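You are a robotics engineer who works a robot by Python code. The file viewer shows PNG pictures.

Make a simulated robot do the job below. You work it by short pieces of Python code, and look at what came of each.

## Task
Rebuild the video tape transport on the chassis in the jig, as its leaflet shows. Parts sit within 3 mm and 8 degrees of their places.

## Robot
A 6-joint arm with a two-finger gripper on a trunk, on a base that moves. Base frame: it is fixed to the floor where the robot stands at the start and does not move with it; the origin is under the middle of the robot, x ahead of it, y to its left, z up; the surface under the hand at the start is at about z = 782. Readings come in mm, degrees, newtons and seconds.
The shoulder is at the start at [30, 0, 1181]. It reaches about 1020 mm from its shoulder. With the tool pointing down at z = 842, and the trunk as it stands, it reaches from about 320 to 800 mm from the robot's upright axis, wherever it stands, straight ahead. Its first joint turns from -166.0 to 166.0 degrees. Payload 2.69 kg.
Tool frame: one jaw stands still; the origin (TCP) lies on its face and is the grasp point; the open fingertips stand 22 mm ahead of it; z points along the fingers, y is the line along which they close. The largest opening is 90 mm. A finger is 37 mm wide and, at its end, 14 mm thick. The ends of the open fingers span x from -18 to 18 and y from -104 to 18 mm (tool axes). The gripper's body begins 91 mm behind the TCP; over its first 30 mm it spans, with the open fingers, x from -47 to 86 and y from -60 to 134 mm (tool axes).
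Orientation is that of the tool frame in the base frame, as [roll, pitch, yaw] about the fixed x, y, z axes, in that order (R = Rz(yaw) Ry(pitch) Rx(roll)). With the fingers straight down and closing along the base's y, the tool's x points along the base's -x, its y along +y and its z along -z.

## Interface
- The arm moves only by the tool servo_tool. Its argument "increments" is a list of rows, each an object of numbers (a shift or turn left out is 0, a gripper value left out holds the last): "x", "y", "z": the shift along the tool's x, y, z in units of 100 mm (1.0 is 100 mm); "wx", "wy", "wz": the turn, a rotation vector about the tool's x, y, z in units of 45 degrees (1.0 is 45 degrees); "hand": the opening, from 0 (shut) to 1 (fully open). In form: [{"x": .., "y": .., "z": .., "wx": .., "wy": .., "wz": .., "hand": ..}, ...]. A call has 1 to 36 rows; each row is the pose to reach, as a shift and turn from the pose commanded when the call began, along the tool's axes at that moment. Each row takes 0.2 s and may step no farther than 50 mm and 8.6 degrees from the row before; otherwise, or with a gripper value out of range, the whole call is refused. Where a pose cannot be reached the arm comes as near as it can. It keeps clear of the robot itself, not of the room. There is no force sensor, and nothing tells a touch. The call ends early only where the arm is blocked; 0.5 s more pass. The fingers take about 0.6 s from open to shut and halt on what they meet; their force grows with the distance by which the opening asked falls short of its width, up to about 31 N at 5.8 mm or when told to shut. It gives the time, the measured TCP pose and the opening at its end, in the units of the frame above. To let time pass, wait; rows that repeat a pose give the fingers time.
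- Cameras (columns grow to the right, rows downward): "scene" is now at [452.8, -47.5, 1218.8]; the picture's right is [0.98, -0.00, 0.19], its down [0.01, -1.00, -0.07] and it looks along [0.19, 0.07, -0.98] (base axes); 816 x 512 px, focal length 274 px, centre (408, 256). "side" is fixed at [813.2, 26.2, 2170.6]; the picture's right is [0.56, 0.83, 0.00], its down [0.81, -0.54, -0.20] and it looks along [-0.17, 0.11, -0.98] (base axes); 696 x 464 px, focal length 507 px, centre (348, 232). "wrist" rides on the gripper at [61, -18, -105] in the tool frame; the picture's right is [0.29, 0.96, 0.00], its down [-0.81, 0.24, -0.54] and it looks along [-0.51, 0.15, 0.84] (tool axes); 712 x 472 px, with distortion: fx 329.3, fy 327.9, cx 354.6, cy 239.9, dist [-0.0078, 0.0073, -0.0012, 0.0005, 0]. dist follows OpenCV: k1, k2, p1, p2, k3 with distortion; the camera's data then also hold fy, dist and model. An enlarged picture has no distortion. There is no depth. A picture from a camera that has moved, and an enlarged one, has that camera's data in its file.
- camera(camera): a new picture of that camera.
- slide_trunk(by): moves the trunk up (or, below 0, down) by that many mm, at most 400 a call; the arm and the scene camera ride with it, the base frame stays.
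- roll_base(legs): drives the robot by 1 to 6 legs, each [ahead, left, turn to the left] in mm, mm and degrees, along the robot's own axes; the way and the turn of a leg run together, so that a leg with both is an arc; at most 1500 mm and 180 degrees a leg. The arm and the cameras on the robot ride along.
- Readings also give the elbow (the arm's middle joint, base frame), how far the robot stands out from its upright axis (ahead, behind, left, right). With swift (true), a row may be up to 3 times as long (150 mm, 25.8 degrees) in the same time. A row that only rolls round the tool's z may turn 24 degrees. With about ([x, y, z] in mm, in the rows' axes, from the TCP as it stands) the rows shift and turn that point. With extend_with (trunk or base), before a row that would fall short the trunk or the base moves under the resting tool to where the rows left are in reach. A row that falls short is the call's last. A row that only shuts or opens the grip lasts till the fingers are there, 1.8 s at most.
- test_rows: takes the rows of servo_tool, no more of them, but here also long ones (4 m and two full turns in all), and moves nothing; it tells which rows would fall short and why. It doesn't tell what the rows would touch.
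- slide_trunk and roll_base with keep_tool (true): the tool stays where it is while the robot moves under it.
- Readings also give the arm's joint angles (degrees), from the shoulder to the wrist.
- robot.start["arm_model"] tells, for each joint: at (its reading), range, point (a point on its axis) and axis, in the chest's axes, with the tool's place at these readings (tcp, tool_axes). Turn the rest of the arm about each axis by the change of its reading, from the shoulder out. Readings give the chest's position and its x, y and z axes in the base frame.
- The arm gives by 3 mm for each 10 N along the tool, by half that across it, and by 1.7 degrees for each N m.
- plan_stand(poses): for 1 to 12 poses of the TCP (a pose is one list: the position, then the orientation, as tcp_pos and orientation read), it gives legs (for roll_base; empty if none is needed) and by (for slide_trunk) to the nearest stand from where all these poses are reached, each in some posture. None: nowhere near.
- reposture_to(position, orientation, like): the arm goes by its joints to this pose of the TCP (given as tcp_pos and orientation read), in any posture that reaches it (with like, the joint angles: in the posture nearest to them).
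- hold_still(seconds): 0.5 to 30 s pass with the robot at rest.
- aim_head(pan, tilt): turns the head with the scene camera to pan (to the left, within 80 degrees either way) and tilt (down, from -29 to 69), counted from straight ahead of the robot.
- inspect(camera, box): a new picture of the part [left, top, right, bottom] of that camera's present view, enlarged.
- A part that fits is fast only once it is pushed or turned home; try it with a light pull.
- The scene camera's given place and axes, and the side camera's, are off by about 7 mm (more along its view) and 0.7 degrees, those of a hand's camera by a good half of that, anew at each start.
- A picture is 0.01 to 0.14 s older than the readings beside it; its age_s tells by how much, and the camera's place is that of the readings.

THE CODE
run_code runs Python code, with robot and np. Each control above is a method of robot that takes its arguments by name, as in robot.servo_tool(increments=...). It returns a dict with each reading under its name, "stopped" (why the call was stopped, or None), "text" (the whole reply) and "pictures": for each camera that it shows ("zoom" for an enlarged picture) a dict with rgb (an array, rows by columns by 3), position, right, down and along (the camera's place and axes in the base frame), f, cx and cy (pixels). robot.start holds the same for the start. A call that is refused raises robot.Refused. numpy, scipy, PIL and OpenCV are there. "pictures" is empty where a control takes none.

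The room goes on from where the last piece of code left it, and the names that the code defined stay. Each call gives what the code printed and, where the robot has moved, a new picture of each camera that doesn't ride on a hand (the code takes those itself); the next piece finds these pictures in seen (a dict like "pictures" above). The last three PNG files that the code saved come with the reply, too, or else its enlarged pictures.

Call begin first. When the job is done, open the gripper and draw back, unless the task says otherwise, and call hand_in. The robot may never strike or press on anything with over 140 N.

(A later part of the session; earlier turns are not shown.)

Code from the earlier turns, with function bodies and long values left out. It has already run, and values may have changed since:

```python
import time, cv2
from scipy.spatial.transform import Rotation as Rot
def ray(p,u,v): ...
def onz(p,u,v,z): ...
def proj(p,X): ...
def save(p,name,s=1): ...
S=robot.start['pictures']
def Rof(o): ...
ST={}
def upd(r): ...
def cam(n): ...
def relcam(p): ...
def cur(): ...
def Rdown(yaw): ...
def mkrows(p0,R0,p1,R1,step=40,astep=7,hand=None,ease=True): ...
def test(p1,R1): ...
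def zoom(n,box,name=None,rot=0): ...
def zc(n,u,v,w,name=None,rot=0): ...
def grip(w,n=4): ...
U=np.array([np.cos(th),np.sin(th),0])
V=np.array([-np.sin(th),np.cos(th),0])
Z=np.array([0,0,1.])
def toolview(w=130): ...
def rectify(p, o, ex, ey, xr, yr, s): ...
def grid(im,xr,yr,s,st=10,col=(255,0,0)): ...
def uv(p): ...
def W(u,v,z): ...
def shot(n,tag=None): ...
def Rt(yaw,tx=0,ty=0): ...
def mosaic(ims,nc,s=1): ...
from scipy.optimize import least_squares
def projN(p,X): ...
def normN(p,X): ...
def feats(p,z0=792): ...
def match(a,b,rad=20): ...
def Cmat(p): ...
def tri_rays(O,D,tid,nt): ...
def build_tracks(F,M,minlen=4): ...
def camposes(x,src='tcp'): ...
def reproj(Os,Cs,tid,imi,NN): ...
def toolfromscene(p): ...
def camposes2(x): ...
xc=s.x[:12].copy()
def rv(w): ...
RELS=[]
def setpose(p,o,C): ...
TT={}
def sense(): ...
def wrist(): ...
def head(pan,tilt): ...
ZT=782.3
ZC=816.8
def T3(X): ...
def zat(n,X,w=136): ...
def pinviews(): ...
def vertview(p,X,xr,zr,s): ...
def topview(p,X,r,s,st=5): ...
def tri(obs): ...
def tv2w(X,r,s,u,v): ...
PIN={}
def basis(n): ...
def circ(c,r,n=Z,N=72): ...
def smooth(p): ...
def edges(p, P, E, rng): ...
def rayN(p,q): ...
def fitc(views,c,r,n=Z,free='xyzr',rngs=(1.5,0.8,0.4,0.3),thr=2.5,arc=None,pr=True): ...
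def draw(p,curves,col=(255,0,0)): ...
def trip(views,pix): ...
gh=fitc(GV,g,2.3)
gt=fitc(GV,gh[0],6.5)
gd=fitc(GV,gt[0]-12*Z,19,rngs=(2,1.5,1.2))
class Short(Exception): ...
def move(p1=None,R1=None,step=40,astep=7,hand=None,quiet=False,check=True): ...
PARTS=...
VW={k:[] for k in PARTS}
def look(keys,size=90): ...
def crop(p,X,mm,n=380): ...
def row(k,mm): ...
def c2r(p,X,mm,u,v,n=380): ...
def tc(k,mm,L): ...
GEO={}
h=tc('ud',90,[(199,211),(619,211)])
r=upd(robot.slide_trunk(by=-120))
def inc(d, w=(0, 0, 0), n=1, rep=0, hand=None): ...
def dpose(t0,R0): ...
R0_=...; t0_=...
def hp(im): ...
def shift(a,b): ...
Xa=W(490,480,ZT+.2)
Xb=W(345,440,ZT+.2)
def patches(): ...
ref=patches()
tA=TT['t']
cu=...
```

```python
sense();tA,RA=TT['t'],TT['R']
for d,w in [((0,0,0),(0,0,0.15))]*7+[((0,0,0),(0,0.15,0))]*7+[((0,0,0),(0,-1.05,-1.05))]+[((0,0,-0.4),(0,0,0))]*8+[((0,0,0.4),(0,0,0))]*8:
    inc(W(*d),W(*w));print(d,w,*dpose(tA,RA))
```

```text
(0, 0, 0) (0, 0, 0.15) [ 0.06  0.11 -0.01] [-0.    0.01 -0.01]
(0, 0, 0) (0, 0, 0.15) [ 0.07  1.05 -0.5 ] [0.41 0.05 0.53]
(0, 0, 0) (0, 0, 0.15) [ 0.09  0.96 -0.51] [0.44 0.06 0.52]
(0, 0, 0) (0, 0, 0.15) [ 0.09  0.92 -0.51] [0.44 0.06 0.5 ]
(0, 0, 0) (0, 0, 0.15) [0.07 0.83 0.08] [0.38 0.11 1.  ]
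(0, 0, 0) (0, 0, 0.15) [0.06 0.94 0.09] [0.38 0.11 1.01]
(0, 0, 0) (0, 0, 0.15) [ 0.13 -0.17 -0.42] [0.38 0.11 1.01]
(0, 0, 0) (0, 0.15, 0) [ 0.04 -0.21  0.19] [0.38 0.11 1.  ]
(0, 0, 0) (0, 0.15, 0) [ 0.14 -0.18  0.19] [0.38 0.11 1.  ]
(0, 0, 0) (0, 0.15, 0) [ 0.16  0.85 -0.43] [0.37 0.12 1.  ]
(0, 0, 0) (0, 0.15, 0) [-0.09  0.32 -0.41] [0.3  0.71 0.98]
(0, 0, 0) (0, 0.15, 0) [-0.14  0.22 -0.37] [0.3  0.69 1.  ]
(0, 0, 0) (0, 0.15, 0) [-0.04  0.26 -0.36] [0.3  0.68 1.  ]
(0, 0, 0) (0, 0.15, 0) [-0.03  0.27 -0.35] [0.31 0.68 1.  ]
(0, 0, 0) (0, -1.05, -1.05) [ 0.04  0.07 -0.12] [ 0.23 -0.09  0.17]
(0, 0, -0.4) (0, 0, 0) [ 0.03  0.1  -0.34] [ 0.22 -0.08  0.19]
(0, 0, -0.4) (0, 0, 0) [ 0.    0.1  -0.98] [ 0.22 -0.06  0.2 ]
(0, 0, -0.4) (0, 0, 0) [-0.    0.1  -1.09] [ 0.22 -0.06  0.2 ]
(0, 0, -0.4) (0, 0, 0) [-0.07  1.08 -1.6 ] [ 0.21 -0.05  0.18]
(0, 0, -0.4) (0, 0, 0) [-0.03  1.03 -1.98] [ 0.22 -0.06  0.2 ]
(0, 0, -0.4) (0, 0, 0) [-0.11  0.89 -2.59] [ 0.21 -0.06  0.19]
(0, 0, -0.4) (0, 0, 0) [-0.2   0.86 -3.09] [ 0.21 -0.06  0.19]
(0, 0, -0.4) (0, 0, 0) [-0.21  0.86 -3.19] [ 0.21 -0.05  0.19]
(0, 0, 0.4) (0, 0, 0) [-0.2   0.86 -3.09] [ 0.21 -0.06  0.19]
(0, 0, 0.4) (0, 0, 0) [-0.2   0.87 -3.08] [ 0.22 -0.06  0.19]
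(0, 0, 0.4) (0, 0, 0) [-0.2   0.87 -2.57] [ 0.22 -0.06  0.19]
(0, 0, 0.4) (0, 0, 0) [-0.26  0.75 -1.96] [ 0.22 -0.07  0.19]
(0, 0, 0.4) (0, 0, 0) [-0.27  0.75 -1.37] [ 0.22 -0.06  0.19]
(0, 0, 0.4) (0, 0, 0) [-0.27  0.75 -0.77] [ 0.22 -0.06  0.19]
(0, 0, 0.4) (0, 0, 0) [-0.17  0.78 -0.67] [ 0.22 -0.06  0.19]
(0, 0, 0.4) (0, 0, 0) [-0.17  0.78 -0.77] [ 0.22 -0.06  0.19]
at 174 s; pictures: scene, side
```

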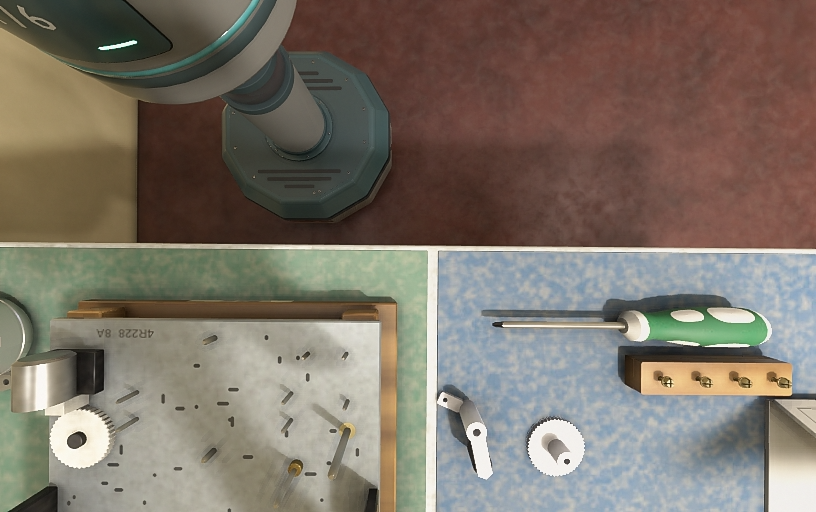

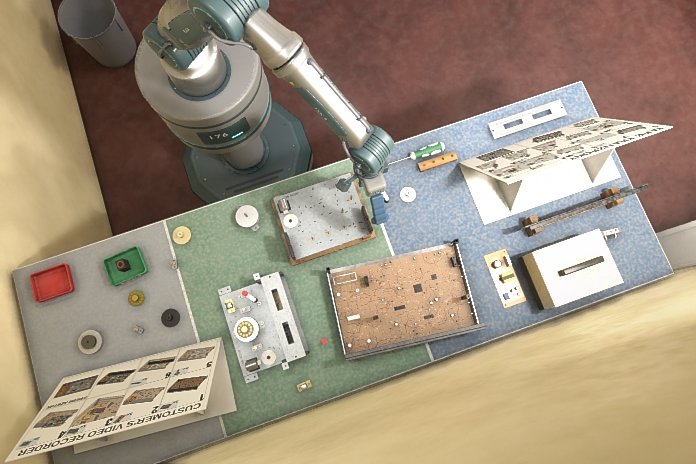

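```python
def err(t1,R1): return T3(t1-TT['t']),T3(Rot.from_matrix(R1@TT['R'].T).as_rotvec(degrees=True))
def settle(t1,R1,tol=(0.55,0.55,0.45),atol=0.33,n=10,pr=True):
    sense();tol=np.array(tol)
    for i in range(n):
        e,w=err(t1,R1);bad=abs(e)>tol;wb=abs(w)>atol
        if not bad.any() and not wb.any(): break
        g=0.9 if i==0 else 0.6
        inc(W(*(e*bad*g)),W(*(w*wb*g)))
    e,w=err(t1,R1)
    if pr: print('settled',i,T3(TT['t']),'err',-e,-w)
def go(t1,R1,**kw):
    move(t1,R1,quiet=True,**{k:v for k,v in kw.items() if k in('step','astep','hand')});settle(np.array(t1,float),R1,**{k:v for k,v in kw.items() if k in('tol','atol','n','pr')})
def grip(w,n=4):
    r=upd(robot.servo_tool(increments=[{'hand':float(w)/90}]*n));sense();print('grip',w,'->',r['gripper_width'],T3(TT['t']),r['stopped']);return r
grip(10)
move(W(520,525,900),Rt(90))
go(W(520,525,812),Rt(90),step=20)
for i in range(11):
    inc([0,0,-1]);print(i+1,T3(TT['t']),dpose(TT['t'],Rt(90))[1])
    if TT['t'][2]-(812-i-1)>1.8: break
wrist();save(TT['wrist'],'a.png')
inc([0,0,6]);print(T3(TT['t']))
```

```text
grip 10 -> 9.9 [439.48 401.73 937.27] None
-> [519.33 526.9  899.76] err [-0.67  1.9  -0.24] [ 0.07 -0.09  0.05] w 9.9 j [-38.3, 52.9, 0.0, 64.0, 0.0, 62.9, -50.8]
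settled 4 [519.76 524.67 812.34] err [-0.24 -0.33  0.34] [ 0.12 -0.13  0.04]
1 [520.37 524.6  811.09] [ 0.11 -0.11  0.03]
2 [520.26 524.69 810.42] [ 0.11 -0.12  0.04]
3 [520.69 524.59 809.3 ] [ 0.11 -0.11  0.03]
4 [520.57 524.66 807.51] [ 0.11 -0.12  0.04]
5 [520.61 524.57 806.83] [ 0.11 -0.12  0.04]
6 [520.61 524.57 806.13] [ 0.11 -0.13  0.04]
7 [520.64 524.48 804.74] [ 0.12 -0.13  0.04]
8 [520.63 524.48 804.63] [ 0.12 -0.12  0.04]
9 [520.55 524.46 804.15] [ 0.12 -0.14  0.04]
10 [520.57 524.46 804.19] [ 0.12 -0.15  0.04]
[521.09 524.15 807.47]
at 186 s; pictures: scene, side, a.png
```

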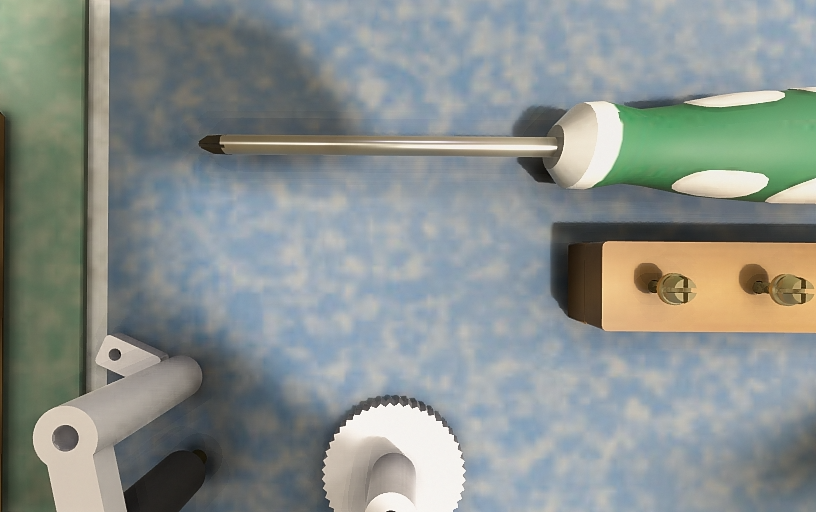

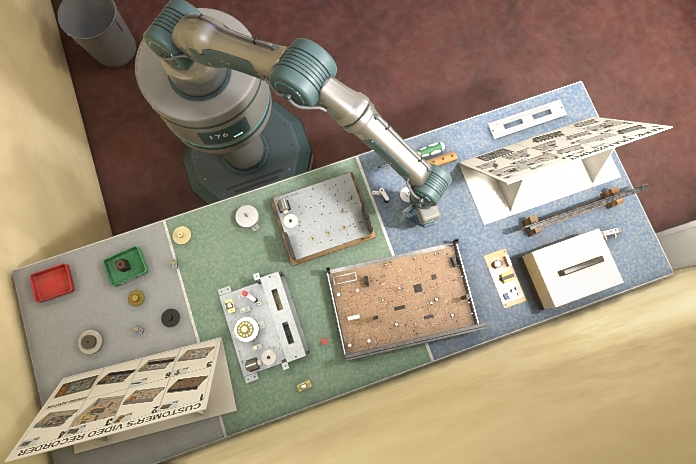

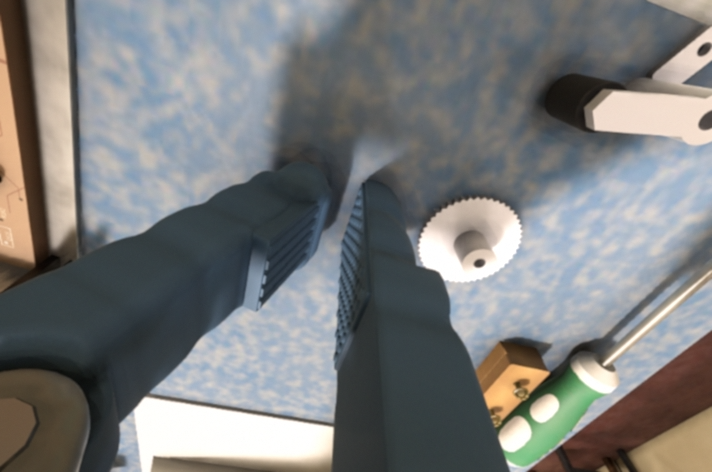

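```python
move(W(520,525,850),Rt(90),quiet=True)
grip(38)
Gc=gt[0].copy()
def over(c,R,yoff,z,xoff=0):
    t=np.array(c,float)+R[:,1]*yoff-R[:,0]*xoff;t[2]=z;return t
go(over(Gc,Rt(90),24.5,850),Rt(90))
go(over(Gc,Rt(90),24.5,812),Rt(90),step=15)
def TL(X): return TT['R'].T@(np.array(X)-TT['t'])
def FW(x): return TT['t']+TT['R']@np.array(x,float)
print(TL(Gc))
go(over(Gc,Rt(90),24.0,805.3),Rt(90),step=4)
print(TL(Gc))
z=zat('wrist',FW([0,-20,12]),240);save(draw(z,[circ(*c)[0] for c in (gh,gt,gd)]),'a.png',1.5)
```

```text
grip 38 -> 38.0 [520.55 526.5  851.53] None
settled 2 [442.32 522.6  850.23] err [-0.02 -0.51  0.23] [-0.01  0.12 -0.  ]
settled 3 [442.35 522.81 811.7 ] err [ 0.01 -0.3  -0.3 ] [-0.03  0.14  0.  ]
[ -0.3  -24.51  11.08]
settled 0 [443.02 523.39 805.5 ] err [0.19 0.28 0.2 ] [-0.03  0.14 -0.  ]
[  0.28 -23.83   4.88]
at 193 s; pictures: scene, side, a.png
```

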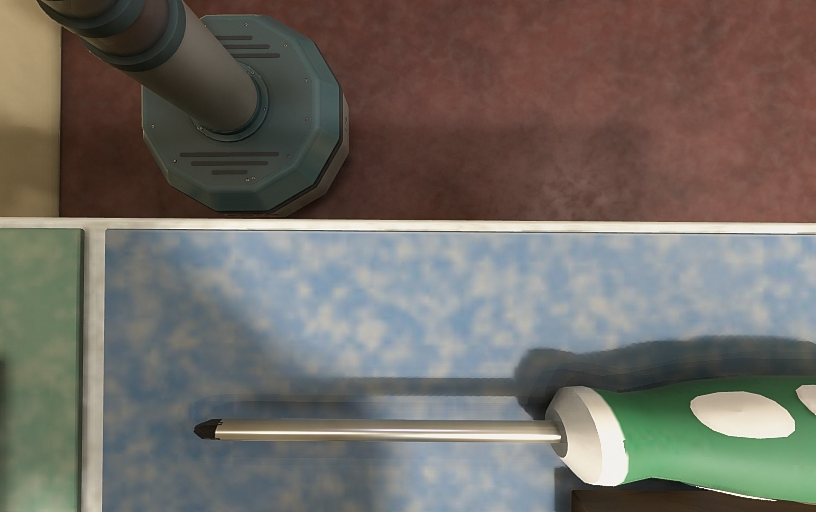

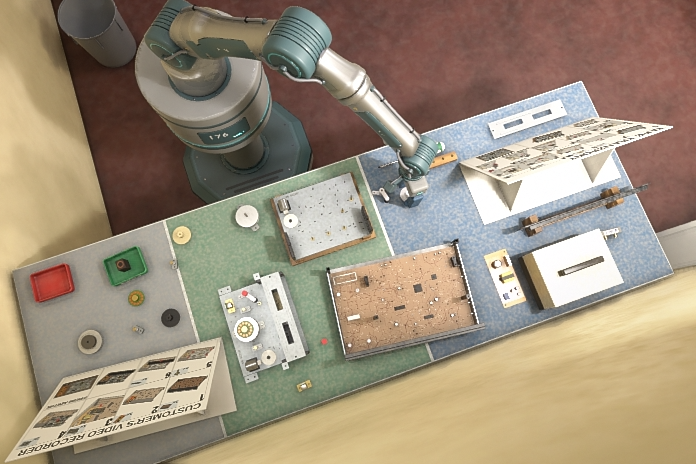

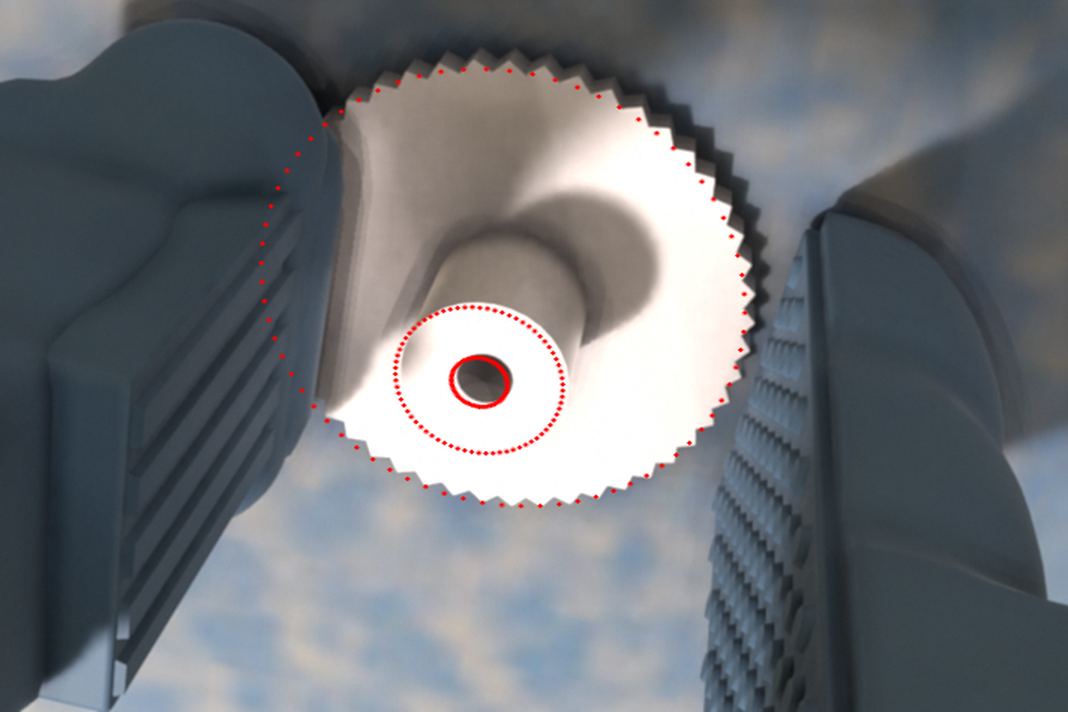

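```python
def wcal(z,c,r):
    f=fitc([z],c,r,free='xyr',rngs=(1.0,.5,.3));d=f[0]-c
    v=c-z['position'];v/=np.linalg.norm(v);d-=(d@v)*v
    print('wrist offset (cam axes)',Cmat(z).T@d);return Cmat(z).T@d
d1=wcal(z,gh[0],gh[1]);d2=wcal(z,gt[0],gt[1])
xc_old=xc.copy();xc[6:9]-=(d1+d2)/2;sense()
grip(26,6)
z=zat('wrist',FW([0,-20,12]),240)
b=fitc([z],gh[0]-U,gh[1],free='xyr');h_=fitc([z],b[0],7,free='xyr');print(TL(b[0]))
save(draw(z,[circ(*c)[0] for c in (b,h_,(b[0]-14*Z,22.1))]),'a.png',1.5)
```

```text
circle [466.45 522.62 800.56] d 4.61 tilt [0. 0.] n [72] inl 1.00
wrist offset (cam axes) [ 0.45 -0.33  0.07]
circle [466.43 522.58 800.56] d 14.00 tilt [0. 0.] n [43] inl 0.98
wrist offset (cam axes) [ 0.48 -0.35  0.07]
grip 26 -> 28.2 [442.64 523.22 805.29] None
circle [465.2  523.56 800.56] d 4.70 tilt [0. 0.] n [72] inl 0.99
circle [465.21 523.55 800.56] d 14.17 tilt [0. 0.] n [63] inl 0.98
[ -0.36 -22.54   4.83]
at 195 s; pictures: scene, side, a.png
```

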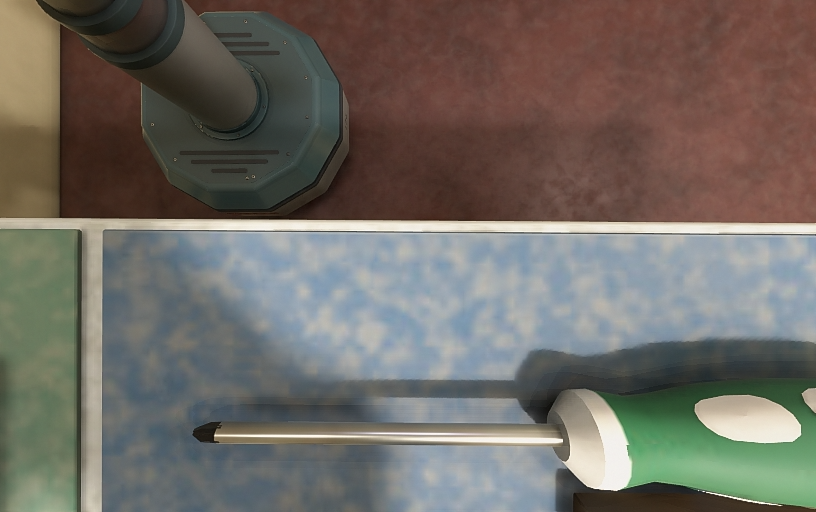

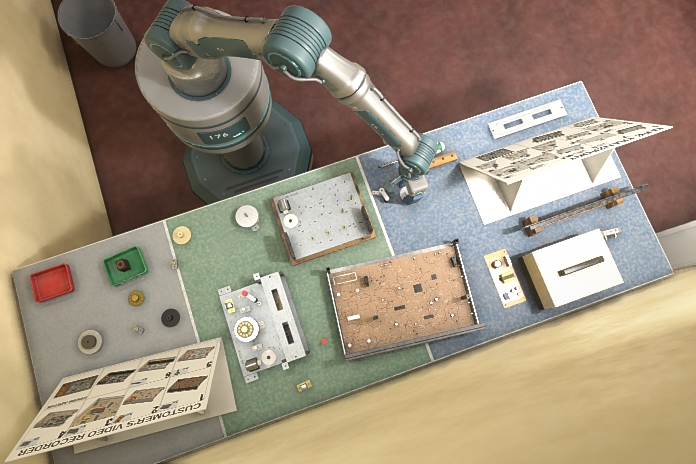

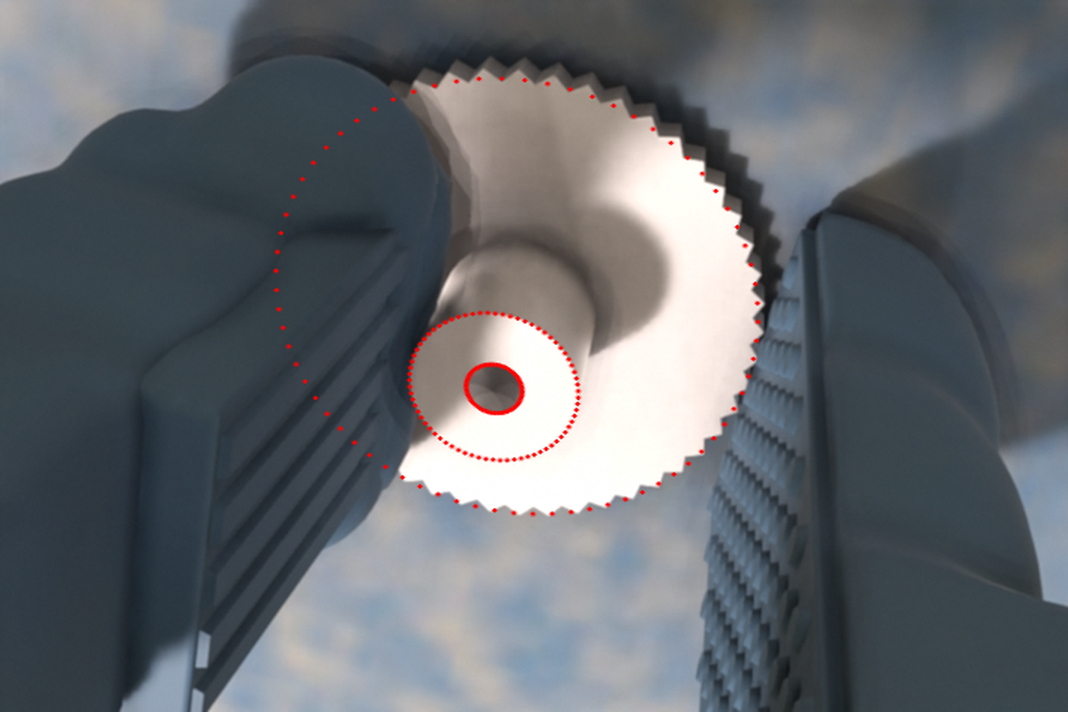

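```python
inc([0,0,10],n=4);inc([0,0,60],n=5)
print(ST['gripper_width'],T3(TT['t']))
head(-35,38);print(ST['head pan, tilt'])
zw=zat('wrist',FW([0,-20,12]),240);zs=zat('scene',FW([0,-22,12]),300)
c0=FW([-0.36,-22.54,4.83])
save(mosaic([draw(p,[circ(c0,7)[0],circ(c0,2.3)[0],circ(c0-14*Z,22.1)[0]]) for p in (zw,zs)],2),'a.png')
```

```text
28.2 [442.49 522.68 875.72]
[-35.1, 37.9]
at 199 s; pictures: scene, side, a.png
```

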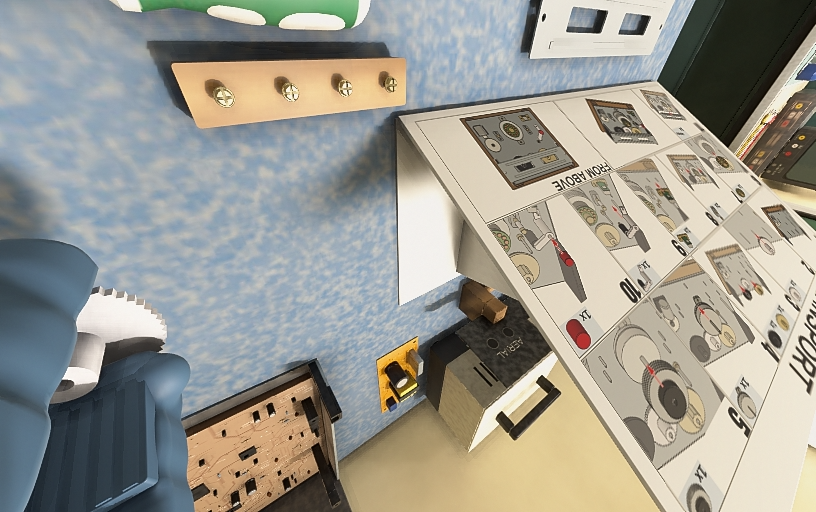

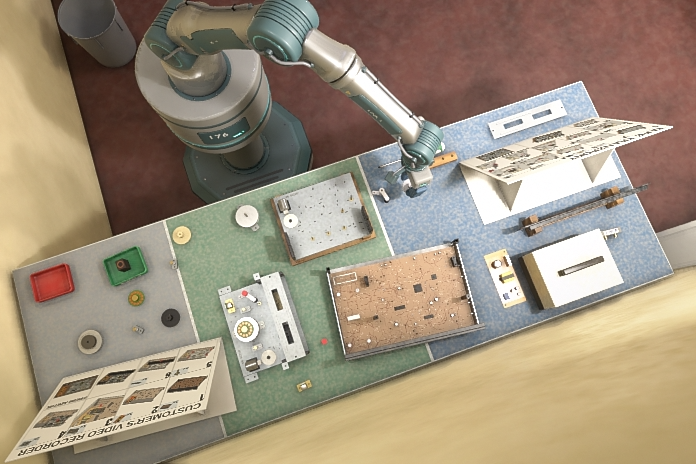

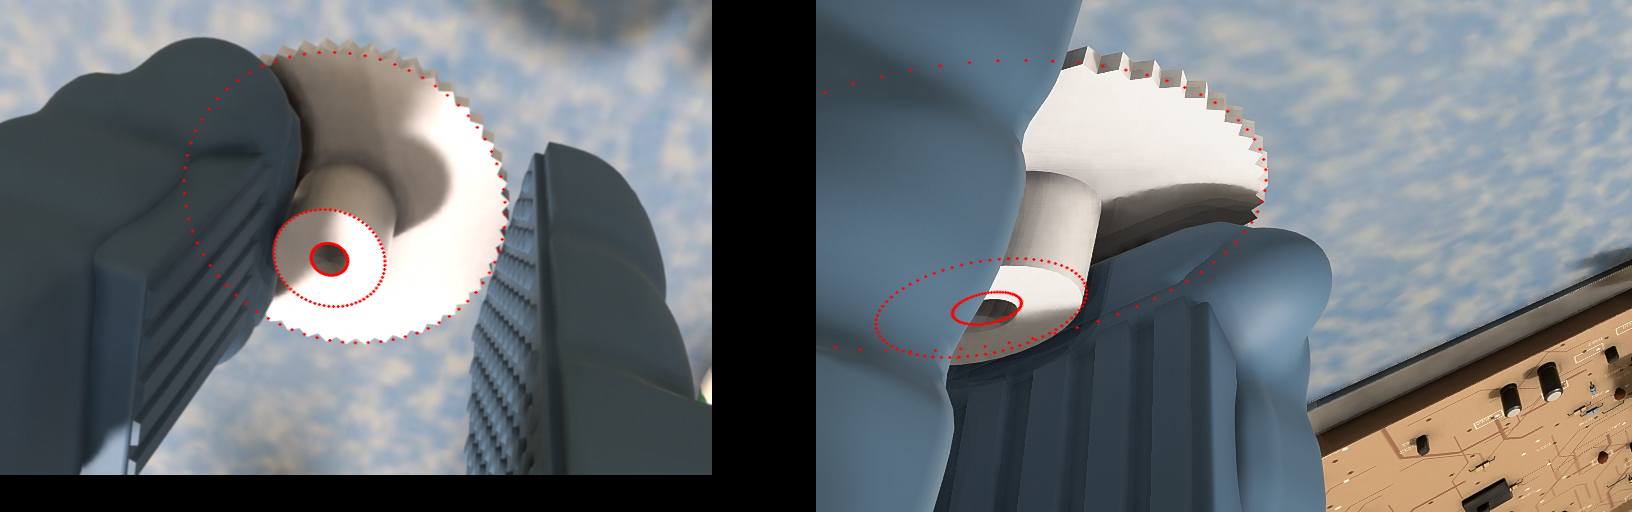

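```python
def mc(z,r,c=(0,0),N=72,rng=0):
    t=np.arange(N)*2*np.pi/N;e=np.c_[np.cos(t),np.sin(t),0*t];return dict(P=np.array([c[0],c[1],z])+r*e,E=e,T=np.c_[-e[:,1],e[:,0],0*t],rng=rng)
def ml(a,b,e,N=20,rng=0):
    a=np.array(a,float);b=np.array(b,float);f=np.linspace(0,1,N)[:,None];T=(b-a)/np.linalg.norm(b-a)
    return dict(P=a+(b-a)*f,E=np.tile(np.array(e,float),(N,1)),T=np.tile(T,(N,1)),rng=rng)
def msil(z0,z1,r,c=(0,0),N=16): return dict(sil=(z0,z1,r,c,N),rng=0)
def mcur(m,p,t,R):
    if 'sil' not in m: return m['P'],m['E'],m['T']
    z0,z1,r,c,N=m['sil'];o=R.T@(p['position']-t);d=o[:2]-c;L=np.linalg.norm(d);d/=L;n=np.array([-d[1],d[0]]);ca=min(r/L,0.99);sa=np.sqrt(1-ca*ca)
    P=[];E=[]
    for sg in(1,-1):
        e=np.r_[d*ca+sg*n*sa,0]
        for z in np.linspace(z0,z1,N): P.append(np.r_[c,z]+r*e);E.append(e)
    return np.array(P),np.array(E),np.tile([0,0,1.],(2*N,1))
def fitr(views,model,t,R,free=(0,1,2,3,4),rngs=(1.2,0.7,0.4,0.25),thr=2.0,prior=(3,3,3,5,5,5),pr=True):
    t=np.array(t,float);R=R.copy();ti,Ri=t.copy(),R.copy();free=list(free)
    for rng in rngs:
        obs=[]
        for p in views:
            for m in model:
                if 'only' in m and p['cam'] not in m['only']: continue
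                P,E,T=mcur(m,p,t,R);Pw=t+P@R.T;q,g=edges(p,Pw,E@R.T,max(rng,m['rng']));ok=g>thr
                if 'mask' in p:
                    qq=np.clip(projN(p,Pw).astype(int),0,np.array(p['mask'].shape[::-1])-1);ok&=p['mask'][qq[:,1],qq[:,0]]>0
                tg=projN(p,Pw+0.1*T@R.T)-projN(p,Pw);tg/=np.linalg.norm(tg,axis=1,keepdims=True)+1e-9;nr=np.c_[-tg[:,1],tg[:,0]]
                sc=((t-p['position'])@p['along'])/p['f']/max(1,m['rng']/0.4)
                obs.append((p,P[ok],q[ok],nr[ok],sc))
        def un(x):
            d=np.zeros(6);d[free]=x;return t+R@d[:3],R@rv(d[3:])
        fs=max(rng/6,0.05)
        def f(x):
            tt,RR=un(x);r=[((projN(p,tt+P@RR.T)-q)*nr).sum(1)*sc for p,P,q,nr,sc in obs]
            pri=np.r_[tt-ti,Rot.from_matrix(Ri.T@RR).as_rotvec(degrees=True)]/np.array(prior)*fs
            return np.concatenate(r+[pri])
        s=least_squares(f,np.zeros(len(free)),loss='cauchy',f_scale=fs);t,R=un(s.x)
    if pr: print('fit',T3(t),'tilt(u,v)',np.degrees(T3(R[:,2])[:2]),'yaw %.2f'%np.degrees(np.arctan2(R[:,0]@V,R[:,0]@U)),'| tool',TL(t),'n',[len(o[1]) for o in obs],'inl %.2f'%np.mean(abs(s.fun)<0.1))
    return t,R
def drawm(p,model,t,R,col=(255,0,0)): return draw(p,[t+mcur(m,p,t,R)[0]@R.T for m in model],col)
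R_UV=np.column_stack([U,V,Z])
def Ryaw(a): return R_UV@rv([0,0,a])
# part frames: origin at the bottom centre
MOD={}
MOD['gear']=[mc(18,2.34),mc(18,7),mc(4,7),msil(5,17,7),mc(4,22.1,N=200,rng=1.3)]
t,R=fitr([zw,zs],MOD['gear'],c0-18*Z,R_UV)
t1,R1=fitr([zw],MOD['gear'],t,R)
t1,R1=fitr([zs],MOD['gear'],t,R)
save(mosaic([drawm(p,MOD['gear'],t,R) for p in (zw,zs)],2),'a.png')
```

```text
fit [465.35 522.66 853.67] tilt(u,v) [-0.93 -0.1 ] yaw -0.01 | tool [ -0.03 -22.75  22.16] n [72, 49, 32, 26, 151, 43, 43, 18, 16, 86] inl 0.58
fit [465.13 522.22 854.11] tilt(u,v) [-0.43  0.4 ] yaw -0.01 | tool [  0.41 -22.54  21.71] n [72, 50, 26, 27, 153] inl 0.68
fit [464.76 523.07 854.14] tilt(u,v) [ 0.04 -0.2 ] yaw -0.01 | tool [ -0.44 -22.17  21.68] n [44, 44, 29, 16, 86] inl 0.59
at 199 s; pictures: a.png
```

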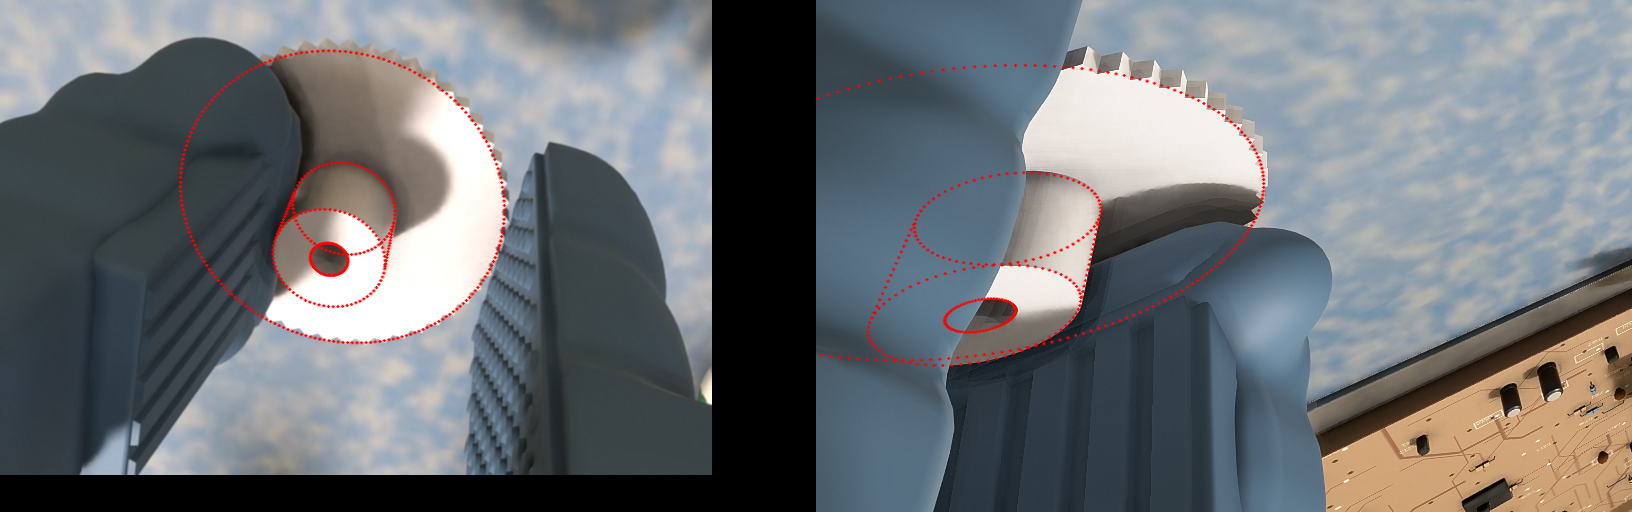

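```python
HELD={}
def hold(t,R): HELD['t']=TL(t);HELD['R']=TT['R'].T@R
def part(): return FW(HELD['t']),TT['R']@HELD['R']
def toolfor(tp,Rp):
    R=Rp@HELD['R'].T;return tp-R@HELD['t'],R
hold(t,R)
move(TT['t']+[0,0,60],Rt(90),quiet=True)
tp=PIN['idl'].copy();tp[2]=ZC+95
move(*toolfor(tp,R_UV),step=30)
tp[2]=ZC+32
go(*toolfor(tp,R_UV),step=15)
def pincheck(keys,cams=('wrist','scene'),r=6):
    ims=[]
    for c in cams:
        base=TT['scene'] if c=='scene' else setpose(dict(S['wrist']),TT['wo'],TT['wC'])
        for k in keys:
            X=PIN[k];q=proj(base,X)
            if (X-base['position'])@base['along']<10 or not(5<q[0]<base['rgb'].shape[1]-5 and 5<q[1]<base['rgb'].shape[0]-5): continue
            z=zat(c,X,136);im=topview(z,X,r,16,0)[:32*r,:32*r].copy();cv2.circle(im,(16*r,16*r),16,(255,0,0),1,cv2.LINE_AA);cv2.putText(im,c[0]+' '+k,(3,14),0,0.5,(255,0,0),1);ims.append(im)
    return ims
w=wrist();save(w,'b.png',1.5)
save(mosaic(pincheck(['rl','rr','d2','cap','gl2','gr2','d1','pt','wl','wr','idl']),8),'a.png')
```

```text
-> [483.42 274.59 935.07] err [ 0.32 -0.63  0.85] [-0.01  0.06  0.02] w 28.2 j [-19.7, 30.0, 0.0, 101.3, 0.1, 49.3, -69.4]
settled 9 [483.48 275.53 871.11] err [ 0.38  0.31 -0.11] [-0.08  0.1   0.  ]
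at 209 s; pictures: scene, side, b.png, a.png
```

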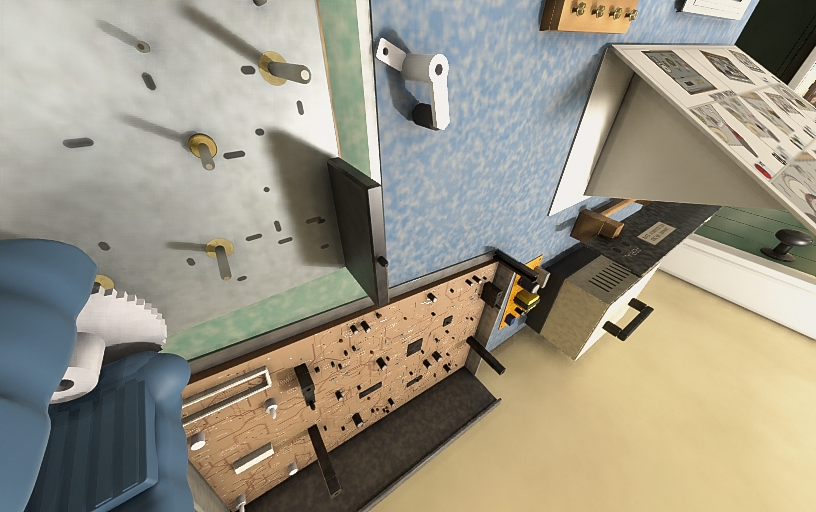

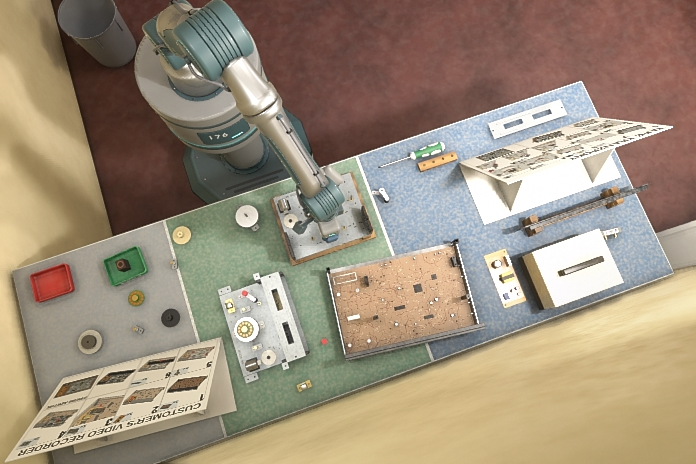

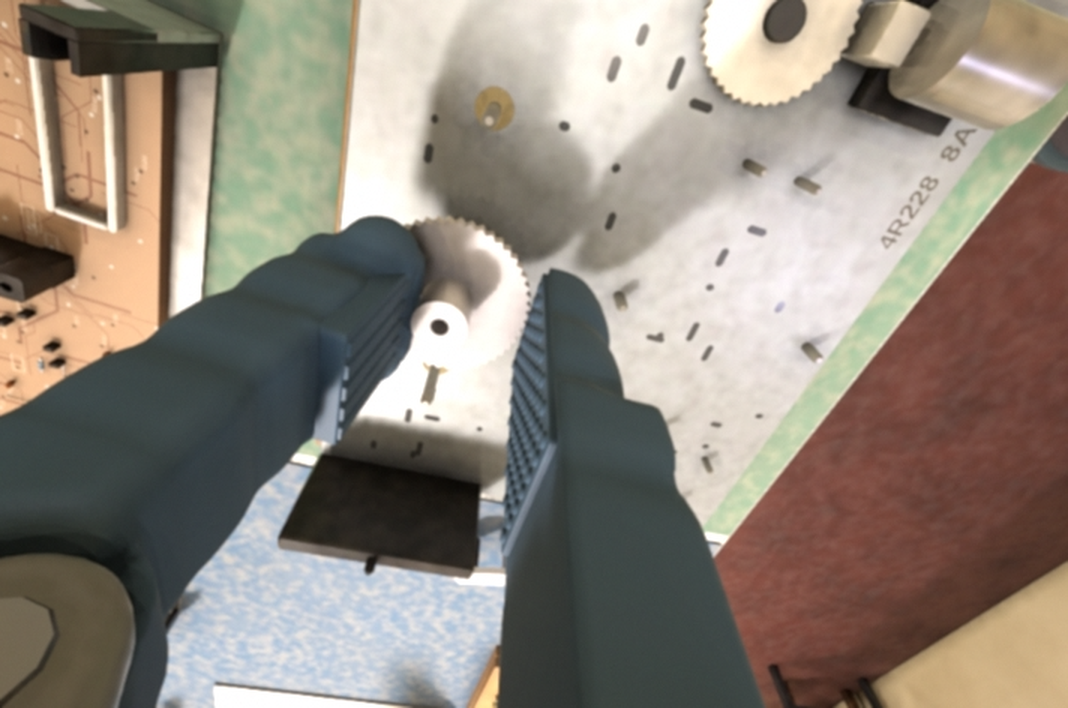

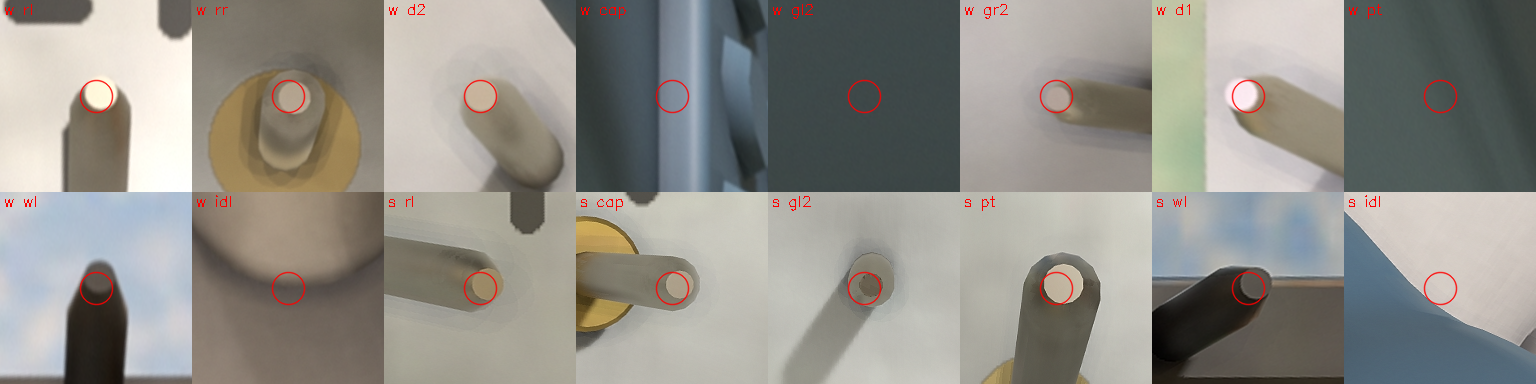

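```python
def hgt(): return part()[0][2]-ZC
def watch(name,w=240,free=(0,1,2,3,4),pr=False,zc_=None):
    t,R=part();z=zat('wrist',t+R@[0,0,10 if zc_ is None else zc_],w)
    t1,R1=fitr([z],MOD[name],t,R,free=free,prior=(1,1,1,3,3,3),pr=pr)
    return z,t1,R1
def descend(tp,h_to,step,name=None,lat=False,lag=2.0,slip=1.6,**kw):
    z0=TT['t'][2];cmd=0;n=int(np.ceil((hgt()-h_to)/step-0.2));step=(hgt()-h_to)/max(n,1)
    for i in range(n):
        e=T3(tp-part()[0]);e[2]=0;c=e*(abs(e)>0.55)*0.6*lat
        inc(W(*c)-Z*step);cmd+=step
        e=T3(part()[0]-tp);lg=cmd-(z0-TT['t'][2]);msg='h %.1f lat %.2f %.2f lag %.1f w %.1f'%(hgt(),e[0],e[1],lg,ST['gripper_width'])
        sl=0
        if name:
            z,t1,R1=watch(name,**kw);d=T3(t1-part()[0]);sl=np.linalg.norm(d);msg+=' inhand %s tilt %s'%(d,np.degrees(T3(R1[:,2])[:2]))
        print(msg)
        if lg>lag or sl>slip: print('STOP');return False
    return True
tp=PIN['idl']+0.2*U
descend(tp,23,4.5,'gear',lat=True)
tp2=tp.copy();tp2[2]=ZC+22.5;settle(*toolfor(tp2,R_UV))
ok=descend(tp,15,1.3,'gear')
z,t1,R1=watch('gear');save(drawm(z,MOD['gear'],t1,R1),'a.png',1.5)
```

```text
h 27.1 lat -0.05 0.14 lag -0.4 w 28.2 inhand [-0.17 -0.54  0.67] tilt [0.35 0.58]
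h 23.3 lat -0.19 0.90 lag 0.3 w 28.2 inhand [-0.18 -0.58  0.75] tilt [0.37 0.57]
settled 1 [482.94 275.01 862.1 ] err [-0.36 -0.2   0.38] [-0.05  0.08  0.  ]
h 21.5 lat 0.70 -0.48 lag -0.1 w 28.2 inhand [-0.17 -0.5   0.68] tilt [0.33 0.43]
h 20.0 lat 0.43 -0.67 lag -0.3 w 28.2 inhand [-0.19 -0.57  0.71] tilt [0.38 0.61]
h 18.7 lat 0.20 -0.69 lag -0.3 w 28.2 inhand [-0.19 -0.55  0.74] tilt [0.11 0.45]
h 17.2 lat 0.22 -0.54 lag -0.5 w 28.2 inhand [-0.14 -0.35  0.97] tilt [-0.88 -0.95]
h 15.6 lat 0.21 -0.54 lag -0.7 w 28.2 inhand [-0.12 -0.3   1.04] tilt [-0.98 -1.21]
h 14.1 lat 0.21 -0.43 lag -0.9 w 28.2 inhand [-0.13 -0.38  1.04] tilt [-0.98 -1.02]
at 213 s; pictures: scene, side, a.png
```

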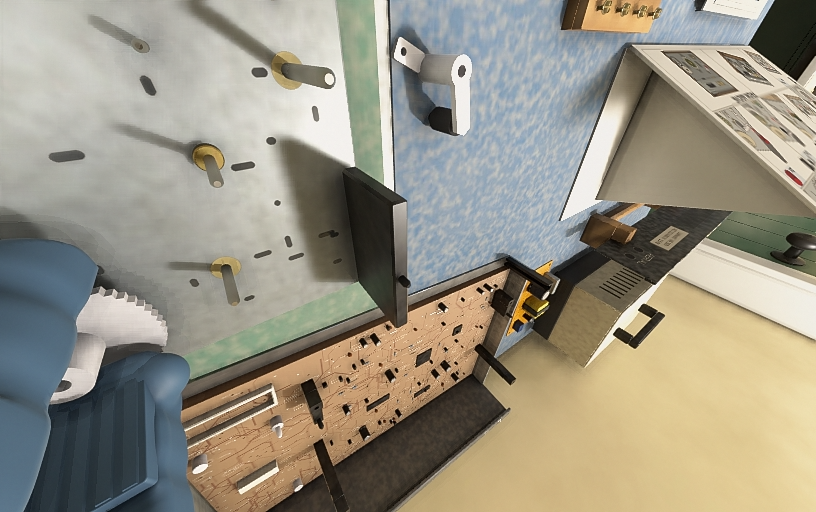

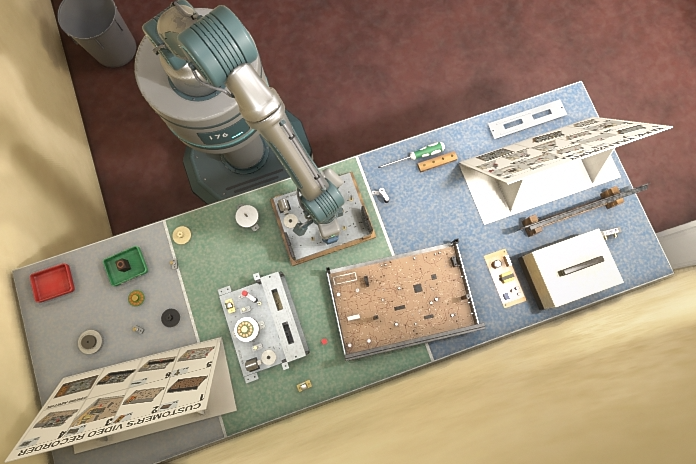

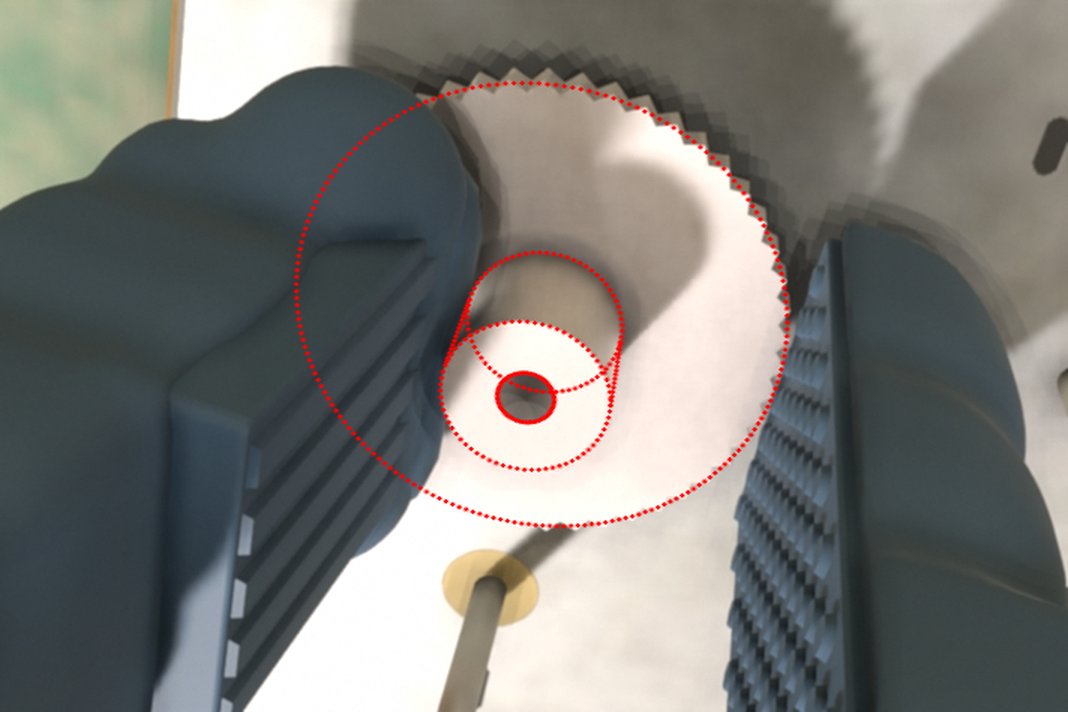

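```python
ok=descend(tp,0.6,2.0,'gear',slip=2.2)
z,t1,R1=watch('gear');save(drawm(z,MOD['gear'],t1,R1),'a.png',1.5)
```

```text
h 13.2 lat -0.06 -0.61 lag 1.0 w 28.2 inhand [-0.09 -0.22  1.16] tilt [-1.66 -2.33]
h 10.8 lat 0.06 -0.41 lag 0.5 w 28.2 inhand [-0.13 -0.2   1.14] tilt [-1.42 -2.25]
h 8.9 lat 0.02 -0.26 lag 0.6 w 28.2 inhand [-0.12 -0.21  1.11] tilt [-1.45 -2.16]
h 7.0 lat 0.06 -0.17 lag 0.6 w 28.2 inhand [-0.1  -0.04  1.01] tilt [-1.5  -2.49]
h 6.1 lat 0.20 -0.21 lag 1.7 w 28.2 inhand [-0.11 -0.05  0.95] tilt [-1.52 -2.41]
h 3.9 lat 0.27 -0.08 lag 1.4 w 28.2 inhand [-0.05  0.25  0.79] tilt [-1.66 -2.98]
h 2.9 lat 0.41 -0.38 lag 2.3 w 28.2 inhand [-0.07 -0.41  1.05] tilt [-1.9   0.11]
STOP
at 217 s; pictures: scene, side, a.png
```

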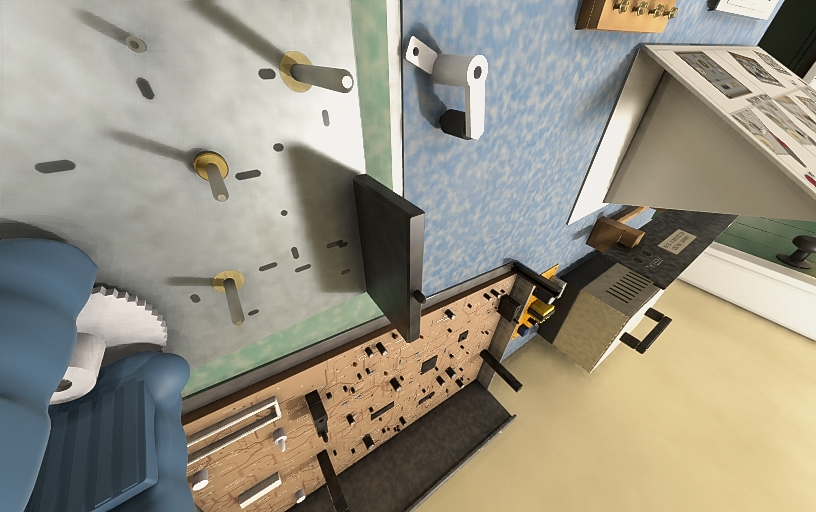

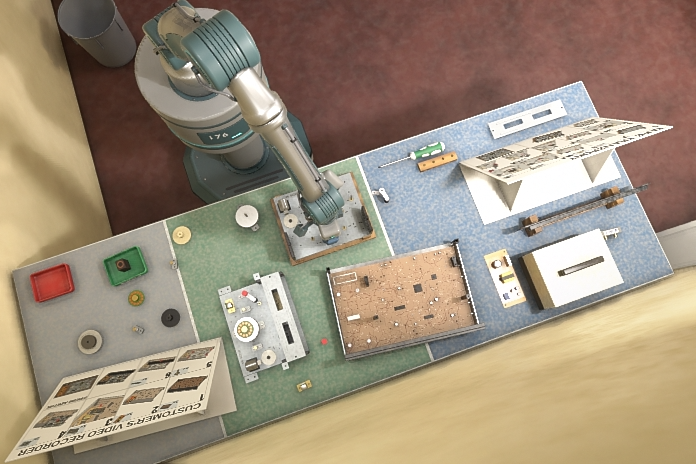

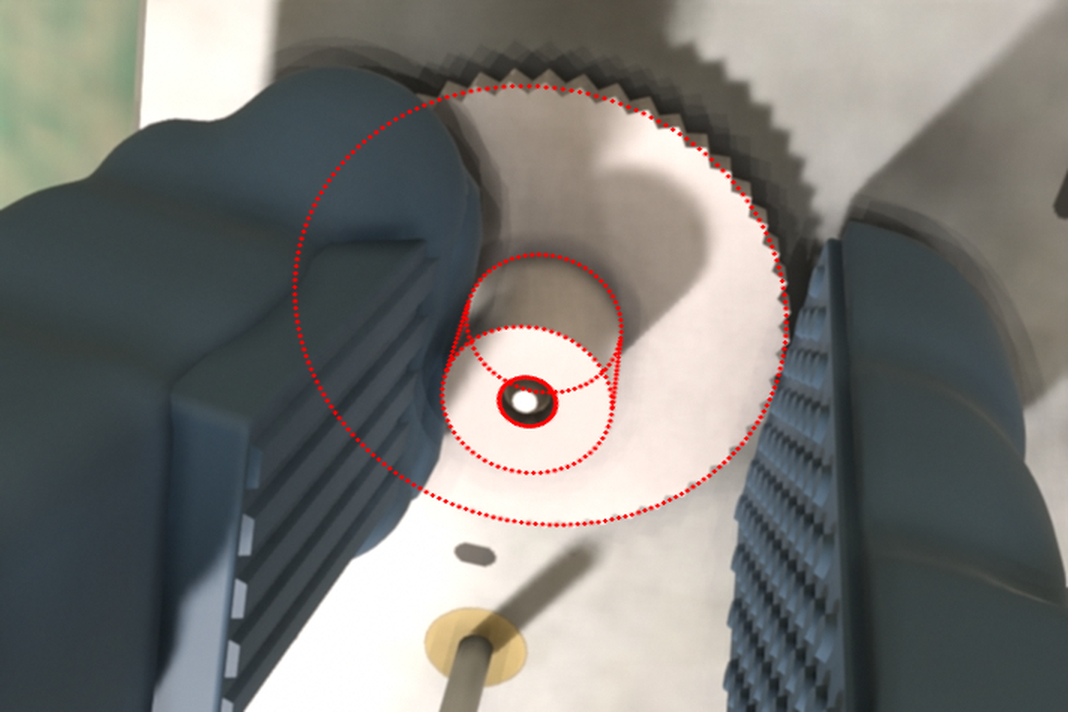

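```python
for i in range(3):
    inc([0,0,-1]);z,t1,R1=watch('gear');print(round(hgt(),2),T3(part()[0]-tp)[:2],T3(t1-part()[0]),np.degrees(T3(R1[:,2])[:2]),ST['gripper_width'])
    if hgt()<0.7: break
save(drawm(z,MOD['gear'],t1,R1),'a.png',1.5)
```

```text
1.69 [ 0.44 -0.35] [-0.09 -0.31  0.89] [-2.07  0.49] 28.2
0.18 [ 0.36 -0.33] [-0.11 -0.43  1.01] [-2.08  0.75] 28.2
at 218 s; pictures: scene, side, a.png
```

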